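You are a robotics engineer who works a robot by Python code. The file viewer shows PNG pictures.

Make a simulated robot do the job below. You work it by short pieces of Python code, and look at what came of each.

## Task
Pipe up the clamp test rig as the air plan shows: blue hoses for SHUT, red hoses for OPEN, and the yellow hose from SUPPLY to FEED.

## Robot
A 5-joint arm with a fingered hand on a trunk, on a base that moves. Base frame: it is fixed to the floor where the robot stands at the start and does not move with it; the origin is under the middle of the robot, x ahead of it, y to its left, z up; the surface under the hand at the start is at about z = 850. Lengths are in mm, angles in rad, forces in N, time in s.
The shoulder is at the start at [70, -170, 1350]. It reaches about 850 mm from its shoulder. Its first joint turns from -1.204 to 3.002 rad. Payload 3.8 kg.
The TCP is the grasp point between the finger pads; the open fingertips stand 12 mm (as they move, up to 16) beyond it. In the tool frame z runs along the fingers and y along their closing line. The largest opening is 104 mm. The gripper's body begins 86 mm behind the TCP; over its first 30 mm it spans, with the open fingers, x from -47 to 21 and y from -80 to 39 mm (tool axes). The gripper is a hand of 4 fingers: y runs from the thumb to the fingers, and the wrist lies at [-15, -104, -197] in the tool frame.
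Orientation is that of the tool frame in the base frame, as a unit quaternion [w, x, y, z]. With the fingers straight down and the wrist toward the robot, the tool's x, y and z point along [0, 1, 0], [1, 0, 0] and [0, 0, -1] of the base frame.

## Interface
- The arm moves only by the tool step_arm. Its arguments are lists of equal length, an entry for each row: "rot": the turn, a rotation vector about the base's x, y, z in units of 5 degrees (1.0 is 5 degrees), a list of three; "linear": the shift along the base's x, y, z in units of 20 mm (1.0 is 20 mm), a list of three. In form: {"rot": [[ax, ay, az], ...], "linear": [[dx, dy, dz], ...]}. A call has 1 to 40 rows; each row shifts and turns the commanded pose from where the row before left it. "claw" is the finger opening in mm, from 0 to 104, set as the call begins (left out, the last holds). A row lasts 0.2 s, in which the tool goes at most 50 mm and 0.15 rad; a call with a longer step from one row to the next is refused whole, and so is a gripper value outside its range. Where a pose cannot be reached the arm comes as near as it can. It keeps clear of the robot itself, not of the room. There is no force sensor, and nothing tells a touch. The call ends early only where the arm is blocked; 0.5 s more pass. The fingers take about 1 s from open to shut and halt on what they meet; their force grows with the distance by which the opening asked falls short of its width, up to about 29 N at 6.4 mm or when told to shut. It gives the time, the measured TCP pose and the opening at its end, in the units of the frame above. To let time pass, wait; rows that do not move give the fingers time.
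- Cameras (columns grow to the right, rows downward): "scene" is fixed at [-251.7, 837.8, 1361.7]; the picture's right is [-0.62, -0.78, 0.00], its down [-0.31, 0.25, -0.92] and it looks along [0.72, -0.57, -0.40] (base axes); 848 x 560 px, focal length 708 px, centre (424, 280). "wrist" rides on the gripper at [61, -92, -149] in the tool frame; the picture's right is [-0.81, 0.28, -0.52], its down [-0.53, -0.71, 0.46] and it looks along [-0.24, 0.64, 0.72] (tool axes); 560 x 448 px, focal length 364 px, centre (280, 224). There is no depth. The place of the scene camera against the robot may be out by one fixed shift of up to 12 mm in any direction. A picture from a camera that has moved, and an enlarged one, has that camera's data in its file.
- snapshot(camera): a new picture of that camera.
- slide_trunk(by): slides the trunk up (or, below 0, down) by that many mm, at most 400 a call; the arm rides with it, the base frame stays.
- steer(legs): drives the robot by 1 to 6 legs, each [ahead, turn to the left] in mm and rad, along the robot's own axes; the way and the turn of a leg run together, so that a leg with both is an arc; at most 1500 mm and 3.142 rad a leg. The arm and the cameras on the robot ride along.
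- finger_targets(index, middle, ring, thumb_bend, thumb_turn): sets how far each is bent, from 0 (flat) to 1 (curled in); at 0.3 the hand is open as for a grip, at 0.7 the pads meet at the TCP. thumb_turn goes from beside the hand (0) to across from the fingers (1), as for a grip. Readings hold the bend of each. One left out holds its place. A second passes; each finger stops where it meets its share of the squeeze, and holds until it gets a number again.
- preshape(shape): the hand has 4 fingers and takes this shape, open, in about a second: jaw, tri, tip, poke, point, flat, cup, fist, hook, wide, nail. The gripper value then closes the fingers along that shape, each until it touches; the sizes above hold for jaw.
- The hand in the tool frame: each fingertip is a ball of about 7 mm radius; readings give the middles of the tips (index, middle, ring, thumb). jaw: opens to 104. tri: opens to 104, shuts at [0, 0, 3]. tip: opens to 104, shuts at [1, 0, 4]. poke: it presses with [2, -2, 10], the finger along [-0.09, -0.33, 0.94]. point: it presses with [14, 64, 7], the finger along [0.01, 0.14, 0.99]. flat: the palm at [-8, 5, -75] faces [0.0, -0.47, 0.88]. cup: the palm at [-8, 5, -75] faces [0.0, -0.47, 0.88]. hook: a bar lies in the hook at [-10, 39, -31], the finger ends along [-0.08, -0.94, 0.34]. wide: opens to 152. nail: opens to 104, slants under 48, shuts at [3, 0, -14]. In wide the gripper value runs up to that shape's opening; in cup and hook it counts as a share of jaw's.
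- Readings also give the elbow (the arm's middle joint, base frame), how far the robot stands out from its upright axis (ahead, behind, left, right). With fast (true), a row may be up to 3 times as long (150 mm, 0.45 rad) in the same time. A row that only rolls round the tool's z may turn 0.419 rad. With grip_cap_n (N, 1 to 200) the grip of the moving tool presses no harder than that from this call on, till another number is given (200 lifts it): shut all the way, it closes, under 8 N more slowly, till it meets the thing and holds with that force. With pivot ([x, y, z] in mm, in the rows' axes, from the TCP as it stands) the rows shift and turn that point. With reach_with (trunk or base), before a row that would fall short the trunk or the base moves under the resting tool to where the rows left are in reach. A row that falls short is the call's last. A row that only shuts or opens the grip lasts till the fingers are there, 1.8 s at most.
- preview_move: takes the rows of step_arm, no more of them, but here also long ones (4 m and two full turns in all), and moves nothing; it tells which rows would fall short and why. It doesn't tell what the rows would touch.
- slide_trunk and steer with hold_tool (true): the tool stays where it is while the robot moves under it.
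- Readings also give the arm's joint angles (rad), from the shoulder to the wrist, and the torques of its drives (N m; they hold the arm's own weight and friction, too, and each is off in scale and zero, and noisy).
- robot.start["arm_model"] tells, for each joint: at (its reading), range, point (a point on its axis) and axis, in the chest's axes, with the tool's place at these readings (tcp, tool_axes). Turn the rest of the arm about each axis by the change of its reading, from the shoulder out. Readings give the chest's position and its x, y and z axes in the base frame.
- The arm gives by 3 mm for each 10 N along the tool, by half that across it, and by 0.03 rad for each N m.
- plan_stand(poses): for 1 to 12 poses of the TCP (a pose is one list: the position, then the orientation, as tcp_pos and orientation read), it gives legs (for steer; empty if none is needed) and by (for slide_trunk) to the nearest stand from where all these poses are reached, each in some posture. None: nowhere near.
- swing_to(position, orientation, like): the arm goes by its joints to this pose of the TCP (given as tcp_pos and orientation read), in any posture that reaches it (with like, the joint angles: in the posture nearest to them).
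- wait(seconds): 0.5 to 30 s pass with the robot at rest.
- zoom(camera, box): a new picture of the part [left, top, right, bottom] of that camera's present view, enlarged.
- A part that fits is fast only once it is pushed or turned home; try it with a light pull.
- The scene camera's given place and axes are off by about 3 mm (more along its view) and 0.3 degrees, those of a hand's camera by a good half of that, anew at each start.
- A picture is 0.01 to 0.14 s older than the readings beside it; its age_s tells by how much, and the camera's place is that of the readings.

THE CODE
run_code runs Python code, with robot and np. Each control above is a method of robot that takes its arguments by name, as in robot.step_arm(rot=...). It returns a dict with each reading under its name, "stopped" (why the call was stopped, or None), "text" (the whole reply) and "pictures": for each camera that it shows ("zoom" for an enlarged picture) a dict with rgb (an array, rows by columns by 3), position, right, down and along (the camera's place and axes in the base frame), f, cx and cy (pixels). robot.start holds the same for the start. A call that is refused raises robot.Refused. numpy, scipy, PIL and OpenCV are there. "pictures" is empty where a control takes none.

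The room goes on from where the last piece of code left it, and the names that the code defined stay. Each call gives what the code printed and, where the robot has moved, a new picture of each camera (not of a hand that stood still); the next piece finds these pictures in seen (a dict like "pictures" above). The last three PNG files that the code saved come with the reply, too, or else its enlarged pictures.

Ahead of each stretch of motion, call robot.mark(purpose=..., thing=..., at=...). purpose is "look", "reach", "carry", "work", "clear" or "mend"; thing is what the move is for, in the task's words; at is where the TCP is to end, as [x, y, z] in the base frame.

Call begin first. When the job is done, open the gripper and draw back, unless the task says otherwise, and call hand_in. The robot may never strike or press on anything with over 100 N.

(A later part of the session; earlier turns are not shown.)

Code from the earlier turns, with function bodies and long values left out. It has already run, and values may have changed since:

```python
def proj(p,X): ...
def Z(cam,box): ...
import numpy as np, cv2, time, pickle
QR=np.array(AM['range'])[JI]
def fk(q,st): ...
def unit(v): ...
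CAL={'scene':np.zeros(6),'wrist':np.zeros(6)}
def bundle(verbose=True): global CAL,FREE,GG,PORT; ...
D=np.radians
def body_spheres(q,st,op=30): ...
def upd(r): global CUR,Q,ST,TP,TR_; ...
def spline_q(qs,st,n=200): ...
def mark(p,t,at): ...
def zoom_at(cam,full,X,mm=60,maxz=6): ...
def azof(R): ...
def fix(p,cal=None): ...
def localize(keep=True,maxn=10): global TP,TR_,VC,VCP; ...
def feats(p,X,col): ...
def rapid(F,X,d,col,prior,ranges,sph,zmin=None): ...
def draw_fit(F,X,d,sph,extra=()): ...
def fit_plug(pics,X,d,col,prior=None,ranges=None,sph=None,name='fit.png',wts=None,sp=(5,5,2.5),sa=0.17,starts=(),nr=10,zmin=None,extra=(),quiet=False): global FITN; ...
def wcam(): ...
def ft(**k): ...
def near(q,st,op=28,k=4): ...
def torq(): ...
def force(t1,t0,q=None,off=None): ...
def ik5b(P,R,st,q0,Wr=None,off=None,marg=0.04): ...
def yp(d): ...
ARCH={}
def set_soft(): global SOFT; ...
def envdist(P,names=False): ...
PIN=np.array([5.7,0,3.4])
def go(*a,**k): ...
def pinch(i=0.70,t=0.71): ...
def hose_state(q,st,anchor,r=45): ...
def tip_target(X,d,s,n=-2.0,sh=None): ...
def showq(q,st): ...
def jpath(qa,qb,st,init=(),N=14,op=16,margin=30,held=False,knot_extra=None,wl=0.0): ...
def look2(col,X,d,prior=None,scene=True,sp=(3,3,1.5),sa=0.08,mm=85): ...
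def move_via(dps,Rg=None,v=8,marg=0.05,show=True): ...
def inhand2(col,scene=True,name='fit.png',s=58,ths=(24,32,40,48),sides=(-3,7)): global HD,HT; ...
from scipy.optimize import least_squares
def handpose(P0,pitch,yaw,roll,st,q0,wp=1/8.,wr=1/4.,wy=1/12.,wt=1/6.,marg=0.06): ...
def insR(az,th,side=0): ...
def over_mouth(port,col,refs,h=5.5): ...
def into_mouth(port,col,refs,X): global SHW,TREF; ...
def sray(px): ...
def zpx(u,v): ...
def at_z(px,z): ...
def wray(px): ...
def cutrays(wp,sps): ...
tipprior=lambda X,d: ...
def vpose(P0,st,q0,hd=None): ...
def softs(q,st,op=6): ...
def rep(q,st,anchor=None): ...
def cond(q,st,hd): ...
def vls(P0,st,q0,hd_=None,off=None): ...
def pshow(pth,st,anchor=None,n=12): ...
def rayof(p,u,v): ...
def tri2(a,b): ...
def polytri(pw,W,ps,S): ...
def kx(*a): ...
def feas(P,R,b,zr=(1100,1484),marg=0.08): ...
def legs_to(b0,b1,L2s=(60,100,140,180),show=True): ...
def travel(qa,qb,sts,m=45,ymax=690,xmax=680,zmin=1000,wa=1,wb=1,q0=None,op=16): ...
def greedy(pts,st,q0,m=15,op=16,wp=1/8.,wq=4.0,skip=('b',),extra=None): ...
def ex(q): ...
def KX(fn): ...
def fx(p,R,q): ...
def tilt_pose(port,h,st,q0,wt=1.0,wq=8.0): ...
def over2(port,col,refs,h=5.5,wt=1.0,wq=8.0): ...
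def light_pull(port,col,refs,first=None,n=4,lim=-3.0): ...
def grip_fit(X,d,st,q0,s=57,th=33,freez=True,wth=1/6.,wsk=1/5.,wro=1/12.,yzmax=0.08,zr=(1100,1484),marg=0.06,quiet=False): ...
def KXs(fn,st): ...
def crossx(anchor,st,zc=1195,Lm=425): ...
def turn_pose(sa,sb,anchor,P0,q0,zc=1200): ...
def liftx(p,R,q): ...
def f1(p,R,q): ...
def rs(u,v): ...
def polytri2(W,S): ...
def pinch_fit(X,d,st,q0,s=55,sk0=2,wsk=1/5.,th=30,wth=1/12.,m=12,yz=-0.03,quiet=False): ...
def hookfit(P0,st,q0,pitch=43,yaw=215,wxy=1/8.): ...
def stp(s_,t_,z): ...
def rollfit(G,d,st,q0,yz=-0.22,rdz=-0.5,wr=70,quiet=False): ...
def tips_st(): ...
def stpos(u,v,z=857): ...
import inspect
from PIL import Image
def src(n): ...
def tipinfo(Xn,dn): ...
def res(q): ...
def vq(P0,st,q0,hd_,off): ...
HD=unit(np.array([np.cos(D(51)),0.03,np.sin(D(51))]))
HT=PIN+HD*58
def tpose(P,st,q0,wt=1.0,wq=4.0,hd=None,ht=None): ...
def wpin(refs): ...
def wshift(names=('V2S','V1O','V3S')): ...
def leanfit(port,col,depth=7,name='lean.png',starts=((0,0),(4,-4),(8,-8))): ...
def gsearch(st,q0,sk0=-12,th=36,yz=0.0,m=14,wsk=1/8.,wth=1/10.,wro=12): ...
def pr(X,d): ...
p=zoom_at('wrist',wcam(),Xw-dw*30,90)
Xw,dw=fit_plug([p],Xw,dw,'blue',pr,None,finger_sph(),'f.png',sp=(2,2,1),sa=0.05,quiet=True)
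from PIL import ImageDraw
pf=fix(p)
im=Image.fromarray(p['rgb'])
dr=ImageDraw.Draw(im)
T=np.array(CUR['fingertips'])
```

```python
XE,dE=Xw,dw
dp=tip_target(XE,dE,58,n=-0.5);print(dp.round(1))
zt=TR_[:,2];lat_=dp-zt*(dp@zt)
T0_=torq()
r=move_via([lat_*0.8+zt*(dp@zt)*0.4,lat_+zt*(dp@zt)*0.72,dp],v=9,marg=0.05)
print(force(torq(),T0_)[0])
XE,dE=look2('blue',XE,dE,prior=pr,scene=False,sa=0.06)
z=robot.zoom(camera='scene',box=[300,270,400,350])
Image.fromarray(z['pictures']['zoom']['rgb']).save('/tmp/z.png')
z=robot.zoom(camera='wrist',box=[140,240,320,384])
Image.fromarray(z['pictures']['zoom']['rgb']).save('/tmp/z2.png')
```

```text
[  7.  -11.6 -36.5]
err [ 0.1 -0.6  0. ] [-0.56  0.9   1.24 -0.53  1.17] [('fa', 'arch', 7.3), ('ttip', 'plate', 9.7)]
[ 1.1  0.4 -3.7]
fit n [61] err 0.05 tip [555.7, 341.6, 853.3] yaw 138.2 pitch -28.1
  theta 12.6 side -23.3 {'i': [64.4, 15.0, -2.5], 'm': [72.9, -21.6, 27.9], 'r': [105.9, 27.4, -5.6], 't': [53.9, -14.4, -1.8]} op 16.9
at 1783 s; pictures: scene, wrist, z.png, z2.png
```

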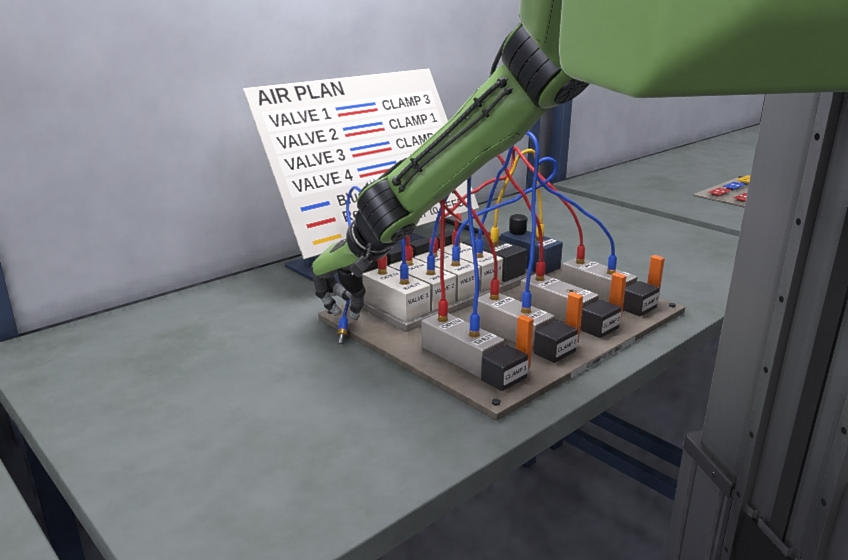

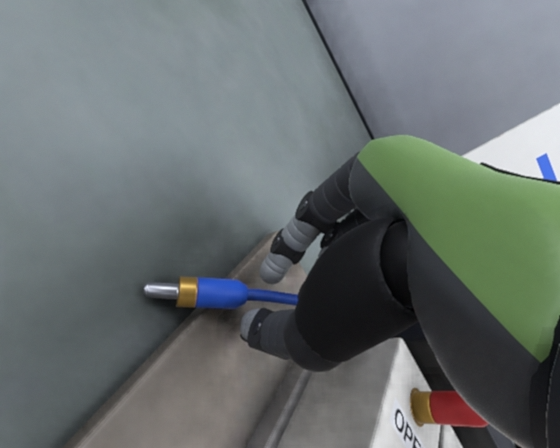

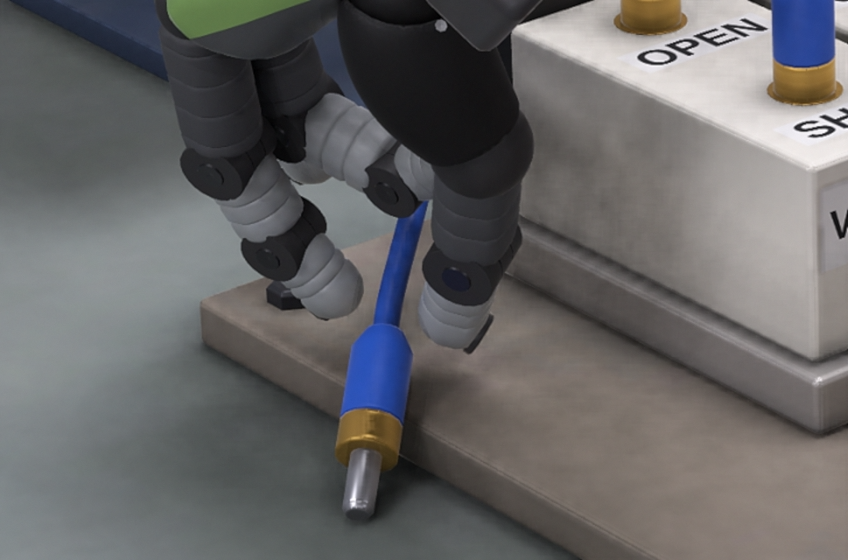

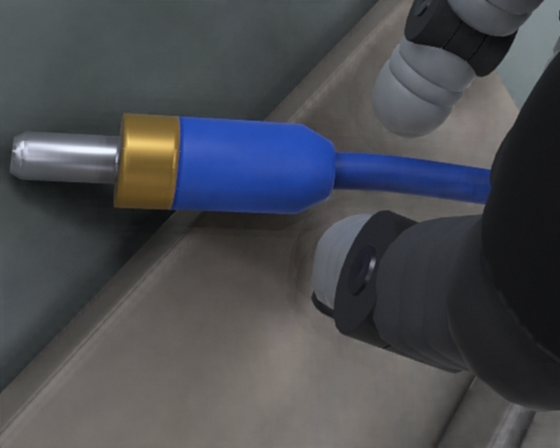

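```python
r=move_via([-TR_[:,2]*1.3],v=4,marg=0.05,show=False)
ok=pinch(.71,.72)
o=inhand2('blue',scene=False,s=58,ths=(12,20),sides=(-20,-8))
z=robot.zoom(camera='scene',box=[300,270,400,350])
Image.fromarray(z['pictures']['zoom']['rgb']).save('/tmp/z.png')
```

```text
{'index': 0.71, 'thumb_bend': 0.72, 'thumb_turn': 0.965} t 1785.0 fingers op 3.2 bend [0.68, 0.86, 0.42, 0.7, 0.99] [[6.1, 9.0, 5.3], [-8.9, -13.9, -30.2], [-26.8, 44.2, 0.1], [5.7, -8.6, 3.8]] 
   pinch op 3.7 apart 18.8
t 1785.7 n [61] tip [565.9, 347.3, 852.4] yaw/pitch 126 -29.5 | theta 12.3 side -12.2 op 3.7 s/y/deep {'i': [57.9, 9.0, 0.7], 'm': [75.0, -21.0, -27.5], 'r': [98.0, 35.9, 1.6], 't': [56.2, -9.7, 0.7]}
at 1786 s; pictures: scene, wrist, fit.png, z.png
```

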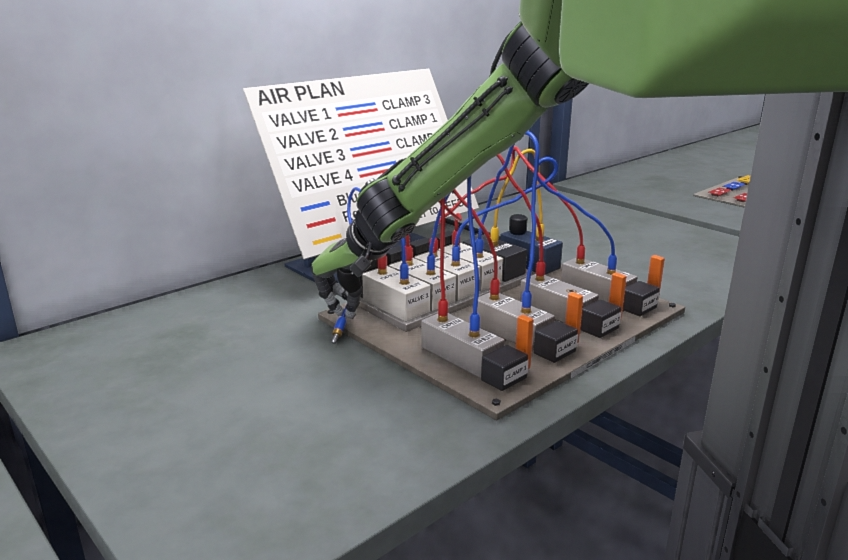

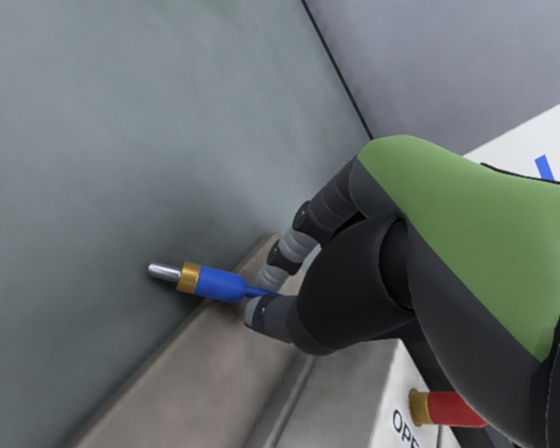

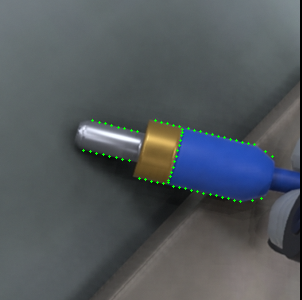

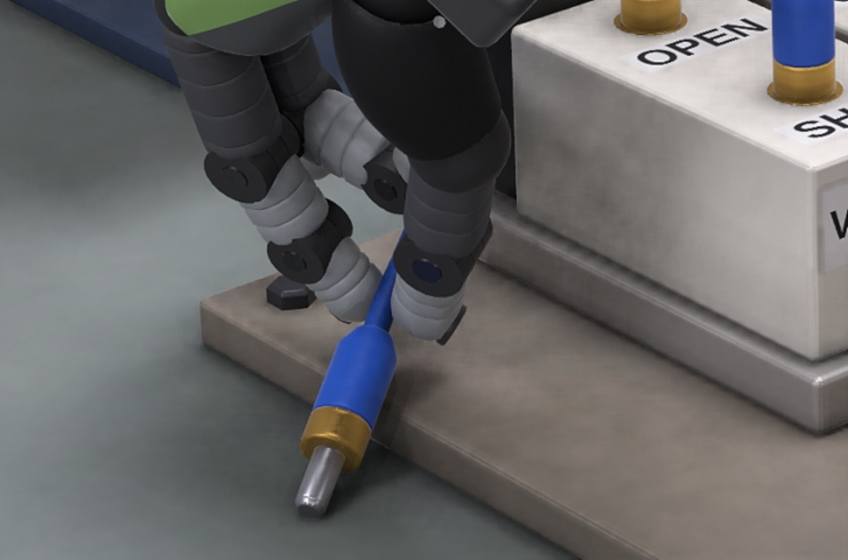

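```python
ARCH.pop('e',None);set_soft()
for P0 in ([560,410,888.],[540,430,888.],[520,450,888.],[560,450,888.]):
  for pit in (18,28):
    q=handpose(np.array(P0),pit,108,-2,np.array(ST,float),Q,wp=1/5.,wt=1/3.,wy=1/15.);print('    ',[(n[0],n[1],round(n[2])) for n in near(q,ST,6,8) if n[1]!='table'][:2],softs(q,ST))
```

```text
[-0.57  0.86  1.3  -0.26  1.75] [560. 410. 888.] x (97, 18) z (92, -72) roll 2.0
     [('fa', 'arch', 12), ('fa', 'arch', 21)] {}
[-0.55  0.84  1.17 -0.    1.84] [560. 410. 888.] x (96, 28) z (97, -62) roll -0.0
     [('fa', 'arch', -8), ('wrist', 'arch', 4)] {'d': [(-8, 'fa')], 'q': [(-3, 'fa')]}
[-0.57  0.83  1.38 -0.32  1.71] [540. 430. 888.] x (98, 18) z (94, -72) roll 1.0
     [('fa', 'arch', 26), ('fa', 'arch', 30)] {}
[-0.56  0.83  1.25 -0.06  1.81] [540. 430. 888.] x (98, 28) z (99, -62) roll -0.0
     [('fa', 'arch', 2), ('fa', 'arch', 16)] {'d': [(2, 'fa')]}
[-0.56  0.8   1.45 -0.39  1.67] [520. 450. 888.] x (99, 18) z (97, -72) roll 1.0
     [('fa', 'arch', 40), ('fa', 'arch', 41)] {}
[-0.57  0.8   1.33 -0.12  1.77] [520. 450. 888.] x (99, 28) z (101, -62) roll -1.0
     [('fa', 'arch', 15), ('fa', 'arch', 24)] {}
[-0.47  0.8   1.34 -0.4   1.7 ] [559. 450. 888.] x (94, 18) z (86, -71) roll 2.0
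     [('fa', 'arch', 35), ('fa', 'arch', 49)] {}
[-0.48  0.8   1.23 -0.15  1.81] [560. 450. 888.] x (94, 28) z (92, -62) roll 1.0
     [('fa', 'arch', 19), ('fa', 'arch', 26)] {}
at 1786 s; pictures: none, as the robot has not moved
```

```python
qh=handpose(np.array([535,440,890.]),23,104,-1,np.array(ST,float),Q,wp=1/4.,wt=1/3.,wy=1/15.)
t,R_,_,_=fk(Q,ST);p0=t+R_@PIN;qs=[Q]
for f,z in ((0.12,888),(0.4,894),(0.7,893)):
    qi=Q+(qh-Q)*f;t,Ri,_,_=fk(qi,ST);pp=p0+(np.array([535,440,890.])-p0)*f;pp[2]=z
    qs.append(ik5b(pp,Ri,ST,qi,None,PIN,0.05)[0])
qs.append(qh);pth=spline_q(qs,ST)
mn=99
for q in list(pth[::33])+[pth[-1]]:
    t,Ri,_,_=fk(q,ST);n=near(q,ST,6,2);mn=min(mn,n[0][2]);print(q.round(2),(t+Ri@PIN).round(),(t+Ri@HT).round(),yp(Ri[:,0]),[(a[0],a[1],round(a[2])) for a in n])
if mn>4:
    mark('carry','blue hose',fk(qh,ST)[0])
    r=go(pth,v=12,w=0.07,acc=4,v1=3,quiet=True)
    o=inhand2('blue',scene=False,s=57,ths=(12,22,32,42),sides=(-10,0))
    z=robot.zoom(camera='scene',box=[190,130,480,400])
    Image.fromarray(z['pictures']['zoom']['rgb']).save('/tmp/z.png')
```

```text
[-0.57  0.83  1.35 -0.23  1.76] [535. 440. 890.] x (98, 23) z (97, -67) roll 0.0
[-0.56  0.9   1.25 -0.52  1.18] [595. 307. 882.] [567. 347. 854.] (112, -18) [('fa', 'arch', 8), ('ttip', 'plate', 11)]
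[-0.6   0.92  1.31 -0.51  1.3 ] [587. 325. 888.] [559. 369. 865.] (110, -12) [('fa', 'arch', 11), ('ttip', 'plate', 18)]
[-0.63  0.93  1.35 -0.47  1.42] [576. 347. 892.] [549. 394. 875.] (108, -6) [('fa', 'arch', 13), ('wrist', 'arch', 28)]
[-0.63  0.93  1.37 -0.42  1.53] [569. 368. 895.] [544. 418. 884.] (106, 1) [('fa', 'arch', 15), ('wrist', 'arch', 31)]
[-0.62  0.9   1.37 -0.36  1.61] [557. 392. 893.] [534. 444. 890.] (103, 8) [('fa', 'arch', 16), ('fa', 'arch', 31)]
[-0.6   0.87  1.37 -0.3   1.69] [546. 416. 892.] [524. 468. 896.] (101, 16) [('fa', 'arch', 18), ('fa', 'arch', 28)]
[-0.57  0.83  1.35 -0.23  1.75] [535. 439. 890.] [516. 492. 901.] (98, 23) [('fa', 'arch', 21), ('fa', 'arch', 27)]
[-0.57  0.83  1.35 -0.23  1.76] [535. 440. 890.] [516. 493. 901.] (98, 23) [('fa', 'arch', 21), ('fa', 'arch', 27)]
t 1789.4 n [71] tip [514.4, 493.5, 883.2] yaw/pitch 112 -3.5 | theta 26.6 side -13.7 op 3.2 s/y/deep {'i': [59.6, 7.1, -1.4], 'm': [82.0, -23.9, -23.4], 'r': [98.1, 34.8, 6.7], 't': [57.2, -10.8, -1.4]}
at 1789 s; pictures: scene, wrist, fit.png, z.png
```

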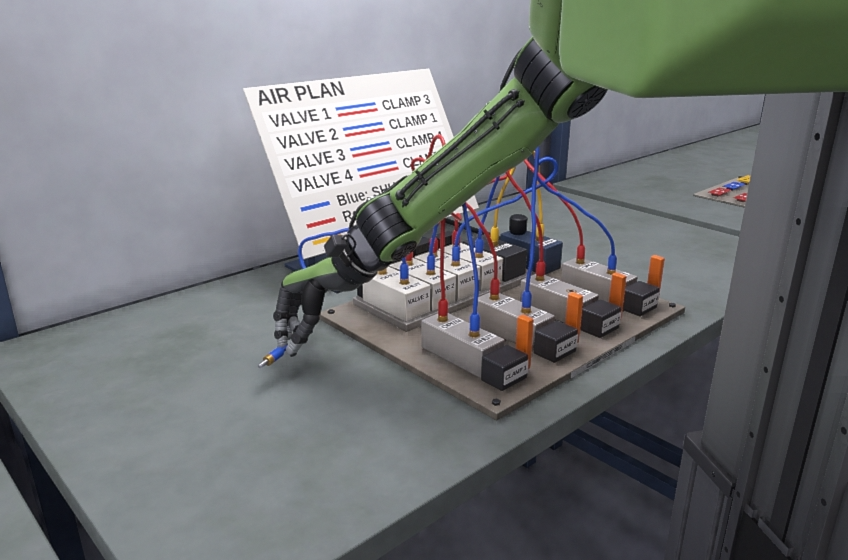

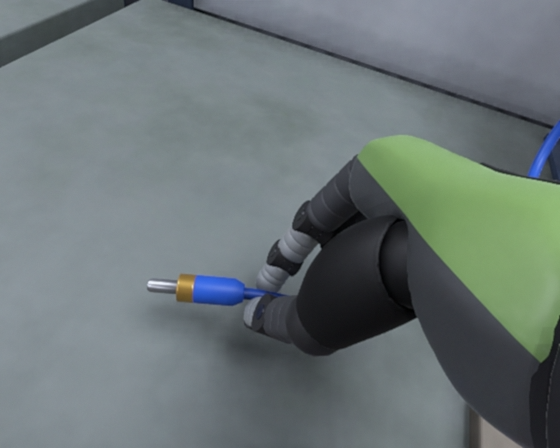

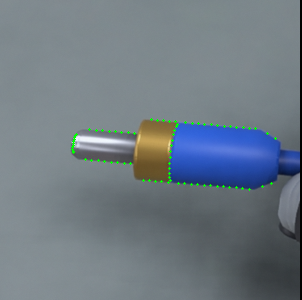

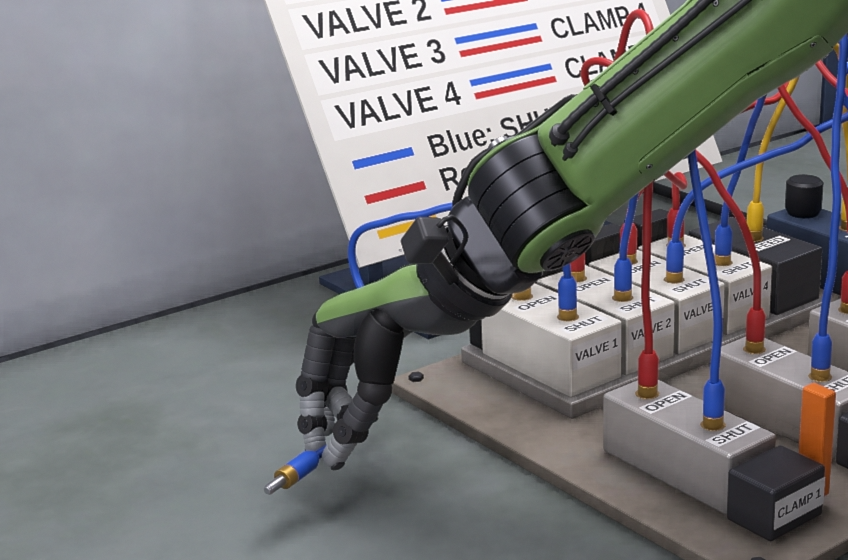

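```python
ft(ring=.62);ft(ring=.72)
o=inhand2('blue',scene=False,s=58,ths=(24,32,40,48,56),sides=(-10,0))
z=robot.zoom(camera='scene',box=[240,290,340,380])
Image.fromarray(z['pictures']['zoom']['rgb']).save('/tmp/z.png')
```

```text
{'ring': 0.62} t 1790.4 fingers op 3.3 bend [0.68, 0.86, 0.62, 0.7, 0.99] [[5.6, 8.9, 4.6], [-8.9, -13.9, -30.2], [-27.1, 18.8, 0.1], [4.7, -9.0, 2.4]] 
{'ring': 0.72} t 1791.3 fingers op 3.2 bend [0.68, 0.86, 0.72, 0.7, 0.99] [[5.6, 8.9, 4.6], [-8.9, -13.9, -30.2], [-27.6, 4.2, -4.3], [4.7, -9.0, 2.4]] 
t 1791.3 n [76] tip [518.1, 494.2, 875.7] yaw/pitch 108 -10.5 | theta 33.6 side -9.9 op 3.2 s/y/deep {'i': [60.1, 7.3, -1.1], 'm': [87.1, -22.0, -20.0], 'r': [91.4, -2.1, 10.6], 't': [59.0, -10.7, -1.1]}
at 1791 s; pictures: scene, wrist, fit.png, z.png
```

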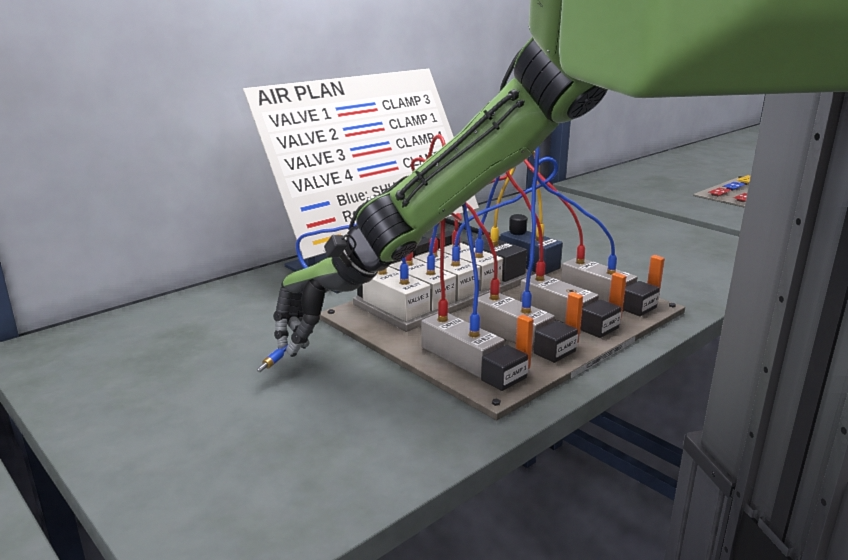

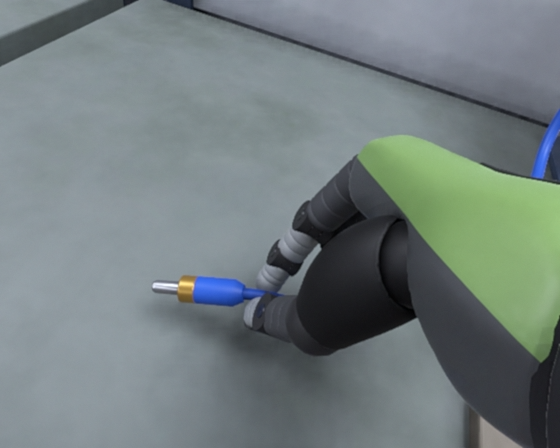

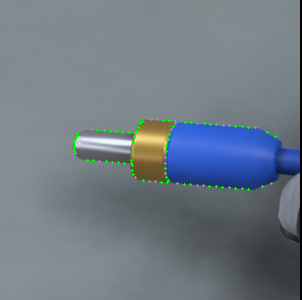

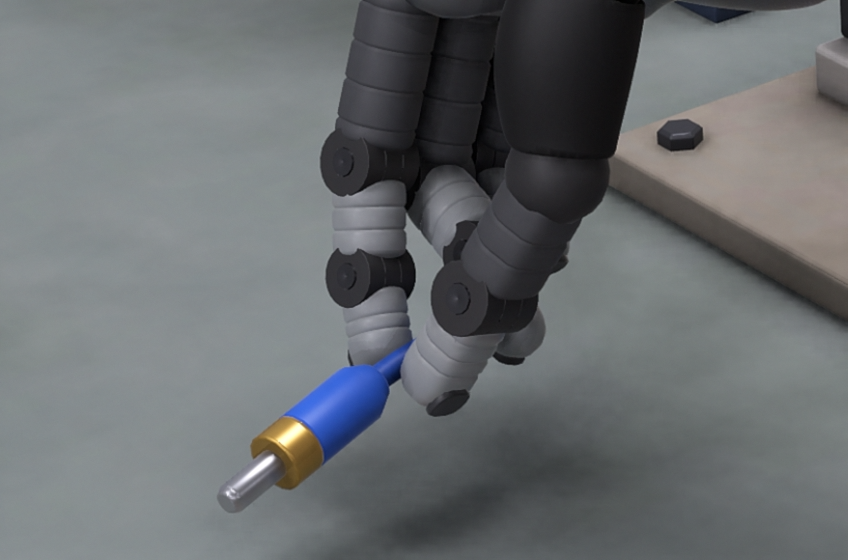

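```python
ft(ring=.77)
o=inhand2('blue',scene=False,s=59,ths=(32,40,48,56),sides=(-8,0))
o2=inhand2('blue',scene=True,s=59,ths=(32,40,48,56),sides=(-8,0),name='fit2.png')
z=robot.zoom(camera='scene',box=[240,290,340,380])
Image.fromarray(z['pictures']['zoom']['rgb']).save('/tmp/z.png')
```

```text
{'ring': 0.77} t 1792.3 fingers op 3.2 bend [0.68, 0.86, 0.77, 0.7, 0.99] [[5.6, 8.9, 4.6], [-8.9, -13.9, -30.2], [-25.6, -6.3, -12.5], [4.7, -9.0, 2.4]] 
t 1792.3 n [78] tip [522.0, 493.2, 868.4] yaw/pitch 105 -18.3 | theta 41.3 side -6.2 op 3.2 s/y/deep {'i': [59.6, 7.5, -0.8], 'm': [90.8, -19.7, -15.8], 'r': [92.4, -10.9, 8.1], 't': [59.7, -10.5, -0.8]}
t 1792.3 n [42, 55] tip [520.1, 491.6, 872.1] yaw/pitch 105 -18.1 | theta 41.1 side -6.3 op 3.2 s/y/deep {'i': [57.4, 9.9, 2.0], 'm': [88.5, -17.4, -13.1], 'r': [90.3, -8.5, 10.7], 't': [57.6, -8.1, 2.0]}
at 1792 s; pictures: scene, wrist, fit.png, fit2.png, z.png
```

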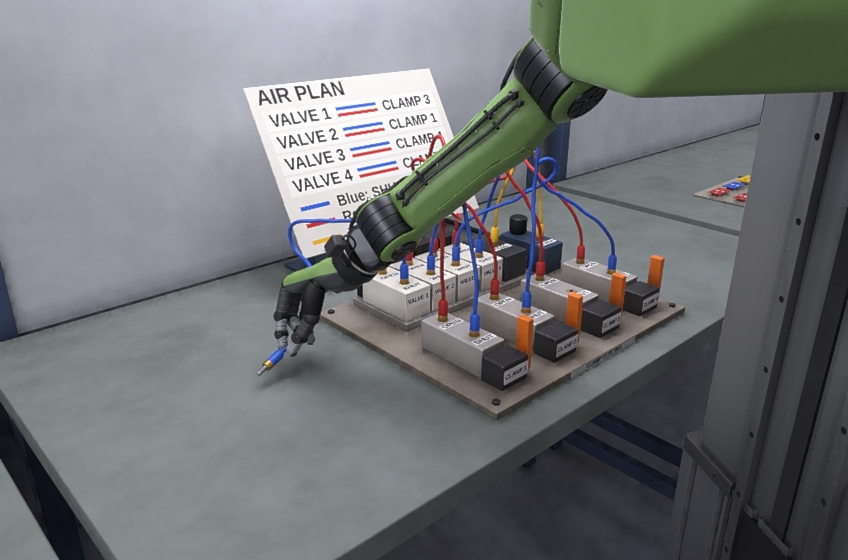

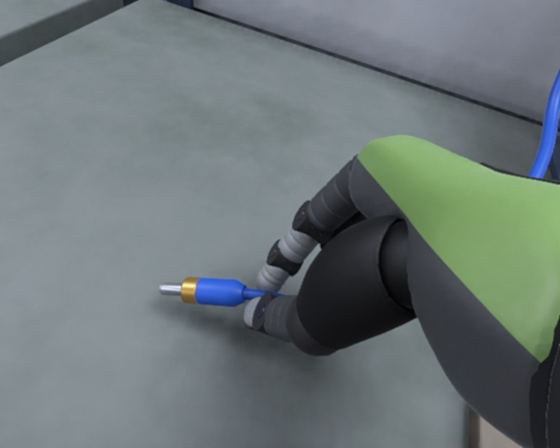

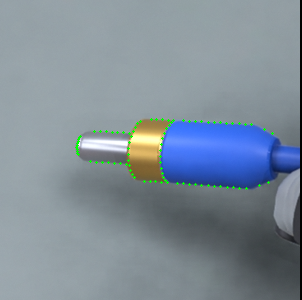

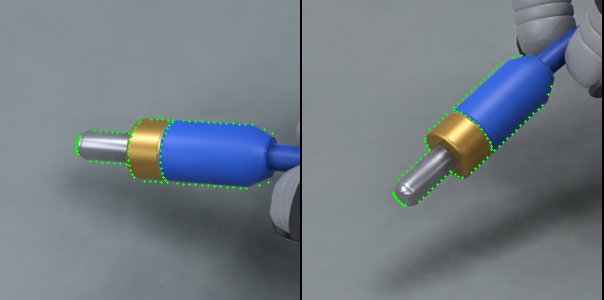

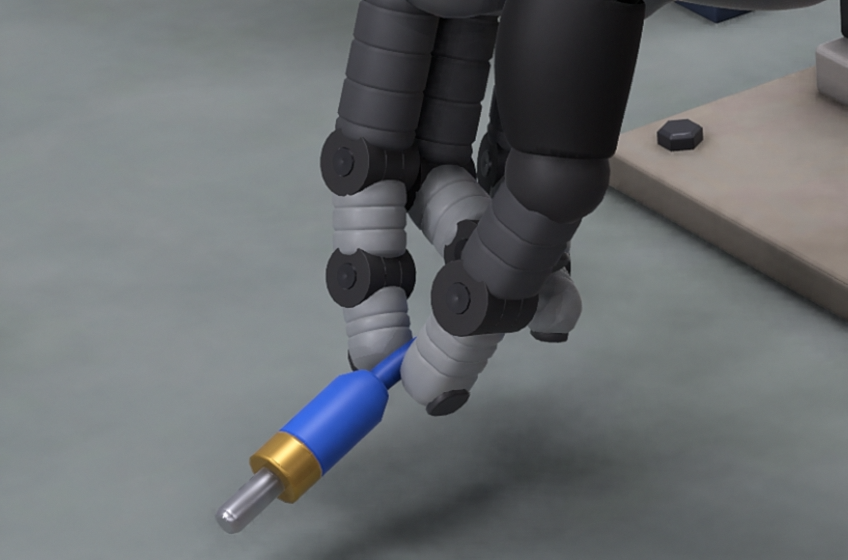

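```python
print(PORT['C3S'],PORT['C3O'],HT,HD)
HD=unit(np.array([np.cos(D(42)),-0.06,np.sin(D(42))]));HT=PIN+HD*58
for h in (0.2,0.35,0.5,0.6):
    for z in (1390,1420,1450,1478):
        st=np.array([ST[0],ST[1],h,z])
        q,e=vq(PORT['C3S']+[0,0,5.],st,np.array([-0.88,1.22,0.96,1.0,-0.12]),HD,HT)
        if e<1:
            R_=fk(q,st)[1];s2=st-[0,0,0,22]
            print(h,z,q.round(2),'az',round(azof(R_)),'cond',round(cond(q,st,HD)),[(n[0],n[1],round(n[2])) for n in near(q,s2,6,12) if n[1]!='arch'][:2],softs(q,s2))
for k in ARCH: print(k,ARCH[k][::7].round().astype(int).tolist())
```

```text
[389.21  16.1  908.5 ] [451.9   20.45 908.5 ] [49.49 -7.1  39.47] [ 0.75 -0.11  0.65]
0.2 1390 [-0.81  1.38  1.44  0.77 -0.13] az 10 cond 87 [('tmcp', 'lever3', 22), ('tip_', 'lever3', 23)] {}
0.2 1420 [-0.76  1.24  1.51  0.56 -0.12] az -1 cond 75 [('tip_', 'lever3', 19), ('tmcp', 'lever3', 21)] {}
0.2 1450 [-0.7   1.08  1.55  0.34 -0.13] az -14 cond 64 [('tip_', 'lever3', 16), ('tmcp', 'lever3', 21)] {}
0.2 1478 [-0.63  0.93  1.55  0.19 -0.18] az -23 cond 62 [('tip_', 'lever3', 15), ('tmcp', 'lever3', 23)] {}
0.35 1390 [-0.92  1.38  1.17  1.16 -0.27] az 28 cond 107 [('tmcp', 'lever3', 27), ('tip_', 'lever3', 30)] {}
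0.35 1420 [-0.87  1.28  1.22  1.   -0.23] az 18 cond 116 [('tmcp', 'lever3', 23), ('tip_', 'lever3', 26)] {}
0.35 1450 [-0.82  1.16  1.25  0.84 -0.22] az 8 cond 104 [('tmcp', 'lever3', 21), ('tip_', 'lever3', 22)] {}
0.35 1478 [-0.76  1.05  1.27  0.7  -0.22] az -1 cond 92 [('tip_', 'lever3', 19), ('tmcp', 'lever3', 21)] {}
0.5 1390 [-1.01  1.33  0.96  1.41 -0.38] az 38 cond 95 [('ipip', 'lever3', 28), ('ttip', 'C3', 33)] {}
0.5 1420 [-0.95  1.23  0.99  1.27 -0.34] az 29 cond 107 [('tmcp', 'lever3', 28), ('tip_', 'lever3', 31)] {}
0.5 1450 [-0.89  1.13  1.01  1.15 -0.31] az 20 cond 108 [('tmcp', 'lever3', 24), ('tip_', 'lever3', 27)] {}
0.5 1478 [-0.83  1.04  1.01  1.04 -0.29] az 12 cond 100 [('tmcp', 'lever3', 22), ('tip_', 'lever3', 24)] {}
0.6 1390 [-1.04  1.26  0.83  1.53 -0.44] az 42 cond 86 [('ipip', 'lever3', 26), ('idip', 'lever3', 32)] {}
0.6 1420 [-0.98  1.17  0.85  1.41 -0.39] az 33 cond 94 [('tmcp', 'lever3', 30), ('ipip', 'lever3', 31)] {}
0.6 1450 [-0.91  1.08  0.85  1.3  -0.35] az 25 cond 95 [('tmcp', 'lever3', 26), ('tip_', 'lever3', 29)] {}
0.6 1478 [-0.85  1.    0.85  1.21 -0.33] az 17 cond 91 [('tmcp', 'lever3', 23), ('tip_', 'lever3', 26)] {}
a [[559, 57, 957], [539, 58, 1034], [500, 58, 1105], [466, 60, 1147], [440, 67, 1147], [417, 83, 1102], [394, 109, 1024], [382, 126, 941]]
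r [[444, 130, 941], [454, 145, 1005], [490, 177, 1053], [543, 198, 1090], [587, 181, 1076], [580, 134, 1028], [590, 84, 989], [614, 60, 957]]
y [[586, -3, 958], [587, -8, 1004], [585, -21, 1048], [582, -40, 1088], [573, -74, 1082], [570, -91, 1041], [568, -100, 996], [568, -102, 950]]
t [[609, 116, 957], [639, 82, 1007], [669, 21, 1026], [656, -16, 1078], [597, -35, 1082], [536, -54, 1051], [486, -77, 1005], [459, -89, 941]]
d [[552, 168, 960], [548, 170, 1027], [526, 179, 1089], [485, 195, 1137], [434, 213, 1124], [396, 227, 1073], [377, 234, 1011], [374, 235, 944]]
q [[605, 172, 960], [601, 174, 1026], [578, 183, 1087], [536, 200, 1133], [488, 219, 1126], [453, 233, 1074], [439, 239, 1011], [437, 239, 944]]
b [[555, 113, 961], [535, 86, 1012], [499, 39, 1039], [467, -2, 1071], [481, 15, 1077], [453, -21, 1034], [420, -64, 998], [400, -89, 944]]
p [[602, 228, 972], [602, 203, 1036], [596, 162, 1091], [575, 118, 1138], [528, 74, 1136], [492, 47, 1085], [465, 29, 1023], [452, 21, 956]]
at 1792 s; pictures: none, as the robot has not moved
```

```python
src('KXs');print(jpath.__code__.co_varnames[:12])
sA=np.array([ST[0],ST[1],ST[2],ST[3]],float);sB=np.array([ST[0],ST[1],0.5,ST[3]],float)
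print(ST,hose_state(Q,ST,'V1S'))
cands=[]
for P0,q0 in (((480,490,1200),(-0.85,2.05,1.45,0.9,1.9)),((500,470,1205),(-0.95,2.0,1.3,1.1,1.8)),((470,510,1200),(-0.9,2.0,1.45,0.9,1.9))):
    cands.append(turn_pose(sA,sB,'V1S',np.array(P0,float),np.array(q0)))
```

```text
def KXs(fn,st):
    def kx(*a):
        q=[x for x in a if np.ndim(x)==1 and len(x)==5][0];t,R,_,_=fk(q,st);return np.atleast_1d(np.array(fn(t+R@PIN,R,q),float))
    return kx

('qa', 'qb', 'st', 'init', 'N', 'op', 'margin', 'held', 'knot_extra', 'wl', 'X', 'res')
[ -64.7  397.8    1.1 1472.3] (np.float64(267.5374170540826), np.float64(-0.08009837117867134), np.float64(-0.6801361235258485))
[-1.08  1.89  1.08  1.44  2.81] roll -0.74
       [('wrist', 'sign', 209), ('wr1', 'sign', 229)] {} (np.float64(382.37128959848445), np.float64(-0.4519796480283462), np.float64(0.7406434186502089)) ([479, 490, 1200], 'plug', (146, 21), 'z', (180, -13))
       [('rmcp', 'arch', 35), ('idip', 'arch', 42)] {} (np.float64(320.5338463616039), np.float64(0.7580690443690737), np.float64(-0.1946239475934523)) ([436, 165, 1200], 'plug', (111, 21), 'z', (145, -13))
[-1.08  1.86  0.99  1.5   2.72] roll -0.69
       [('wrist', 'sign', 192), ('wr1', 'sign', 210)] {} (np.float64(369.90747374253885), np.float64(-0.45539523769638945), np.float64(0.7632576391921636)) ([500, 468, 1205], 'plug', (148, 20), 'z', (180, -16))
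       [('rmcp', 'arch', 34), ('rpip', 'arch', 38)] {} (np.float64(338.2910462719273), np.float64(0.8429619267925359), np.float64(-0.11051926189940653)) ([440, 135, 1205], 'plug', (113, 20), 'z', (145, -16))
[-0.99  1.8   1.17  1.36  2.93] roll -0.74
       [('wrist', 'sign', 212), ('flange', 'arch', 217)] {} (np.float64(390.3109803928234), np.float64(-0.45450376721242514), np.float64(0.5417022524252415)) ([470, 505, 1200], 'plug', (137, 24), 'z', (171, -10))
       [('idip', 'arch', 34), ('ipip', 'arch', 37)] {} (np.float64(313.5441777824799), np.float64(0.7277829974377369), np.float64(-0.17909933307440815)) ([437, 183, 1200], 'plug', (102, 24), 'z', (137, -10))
at 1792 s; pictures: none, as the robot has not moved
```

```python
def turn2(sa,sb,anchor,P0,q0,sdm=-0.45,rmin=-0.35,Lm=390,ztip=1178):
    def res(q):
        o=[]
        for s in (sa,sb):
            L,sd,ou=hose_state(q,s,anchor);o+=[max(0,L-Lm)/6,max(0,sdm-sd)*12,max(0,-0.2-ou)*12]
        t,R,_,_=fk(q,sa);p=t+R@PIN
        for f in (0.5,0.75,1):
            P,r=body_spheres(q,sa+(sb-sa)*f,6);o.append(max(0,30-(envdist(P)-r).min())/5)
        tip=p+57*R@HD
        return np.r_[o,(p-P0)/[15,15,5],max(0,R[2,1]-0.08)*25,max(0,rmin-R[2,1])*25,max(0,ztip-tip[2])/4,(q-q0)*0.5]
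    s_=least_squares(res,q0,bounds=(QR[:,0]+.07,QR[:,1]-.07));q=s_.x;print(round(sb[2],2),'cost',round(s_.cost,1),q.round(2),'roll',fk(q,sa)[1][2,1].round(2))
    for s in (sa,sb): print('    ',np.round(hose_state(q,s,anchor),2).tolist(),showq(q,s),[(n[0],round(n[2])) for n in near(q,s,6,1)])
    return q
for hB in (0.5,0.6,0.7,0.8):
    sB=np.array([ST[0],ST[1],hB,ST[3]],float)
    q=turn2(sA,sB,'V1S',np.array([480,470,1200.]),np.array([-0.85,2.05,1.45,0.9,1.9]))
    qe,e=vq(PORT['C3S']+[0,0,5.],sB,np.array([-0.88,1.1,0.9,1.2,-0.3]),HD,HT);print('    end',qe.round(2),round(e,1),round(azof(fk(qe,sB)[1])),round(cond(qe,sB,HD)),softs(qe,sB-[0,0,0,22]))
```

```text
0.5 cost 7.5 [-0.84  1.56  1.02  1.49  2.59] roll -0.39
     [352.89, -0.69, 0.35] ([498, 451, 1205], 'plug', (148, 31), 'z', (164, -15)) [('fa', 153)]
     [338.06, 0.91, 0.18] ([429, 122, 1205], 'plug', (113, 31), 'z', (130, -15)) [('rpip', 27)]
    end [-0.84  1.06  1.01  1.06 -0.29] 0.0 14 102 {}
0.6 cost 8.1 [-0.85  1.57  1.08  1.47  2.57] roll -0.39
     [361.1, -0.74, 0.32] ([483, 460, 1204], 'plug', (150, 32), 'z', (167, -14)) [('fa', 155)]
     [295.94, 0.65, 0.09] ([445, 189, 1204], 'plug', (122, 32), 'z', (138, -14)) [('rdip', 31)]
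    end [-0.86  1.01  0.85  1.23 -0.33] 0.0 19 92 {}
0.7 cost 10.4 [-0.86  1.58  1.07  1.51  2.55] roll -0.38
     [360.67, -0.73, 0.33] ([477, 454, 1208], 'plug', (153, 33), 'z', (169, -13)) [('fa', 156)]
     [282.71, 0.42, 0.09] ([456, 237, 1208], 'plug', (130, 33), 'z', (146, -13)) [('rprox', 20)]
    end [-0.86  0.95  0.67  1.38 -0.37] 0.0 22 78 {}
0.8 cost 5.0 [-0.78  1.46  1.03  1.49  2.66] roll -0.39
     [345.91, -0.66, 0.16] ([492, 450, 1201], 'plug', (142, 37), 'z', (159, -8)) [('fa', 120)]
     [267.78, 0.19, 0.06] ([482, 281, 1201], 'plug', (124, 37), 'z', (142, -8)) [('palm1', 28)]
    end [-0.83  0.88  0.47  1.53 -0.39] 0.0 23 60 {}
at 1792 s; pictures: none, as the robot has not moved
```

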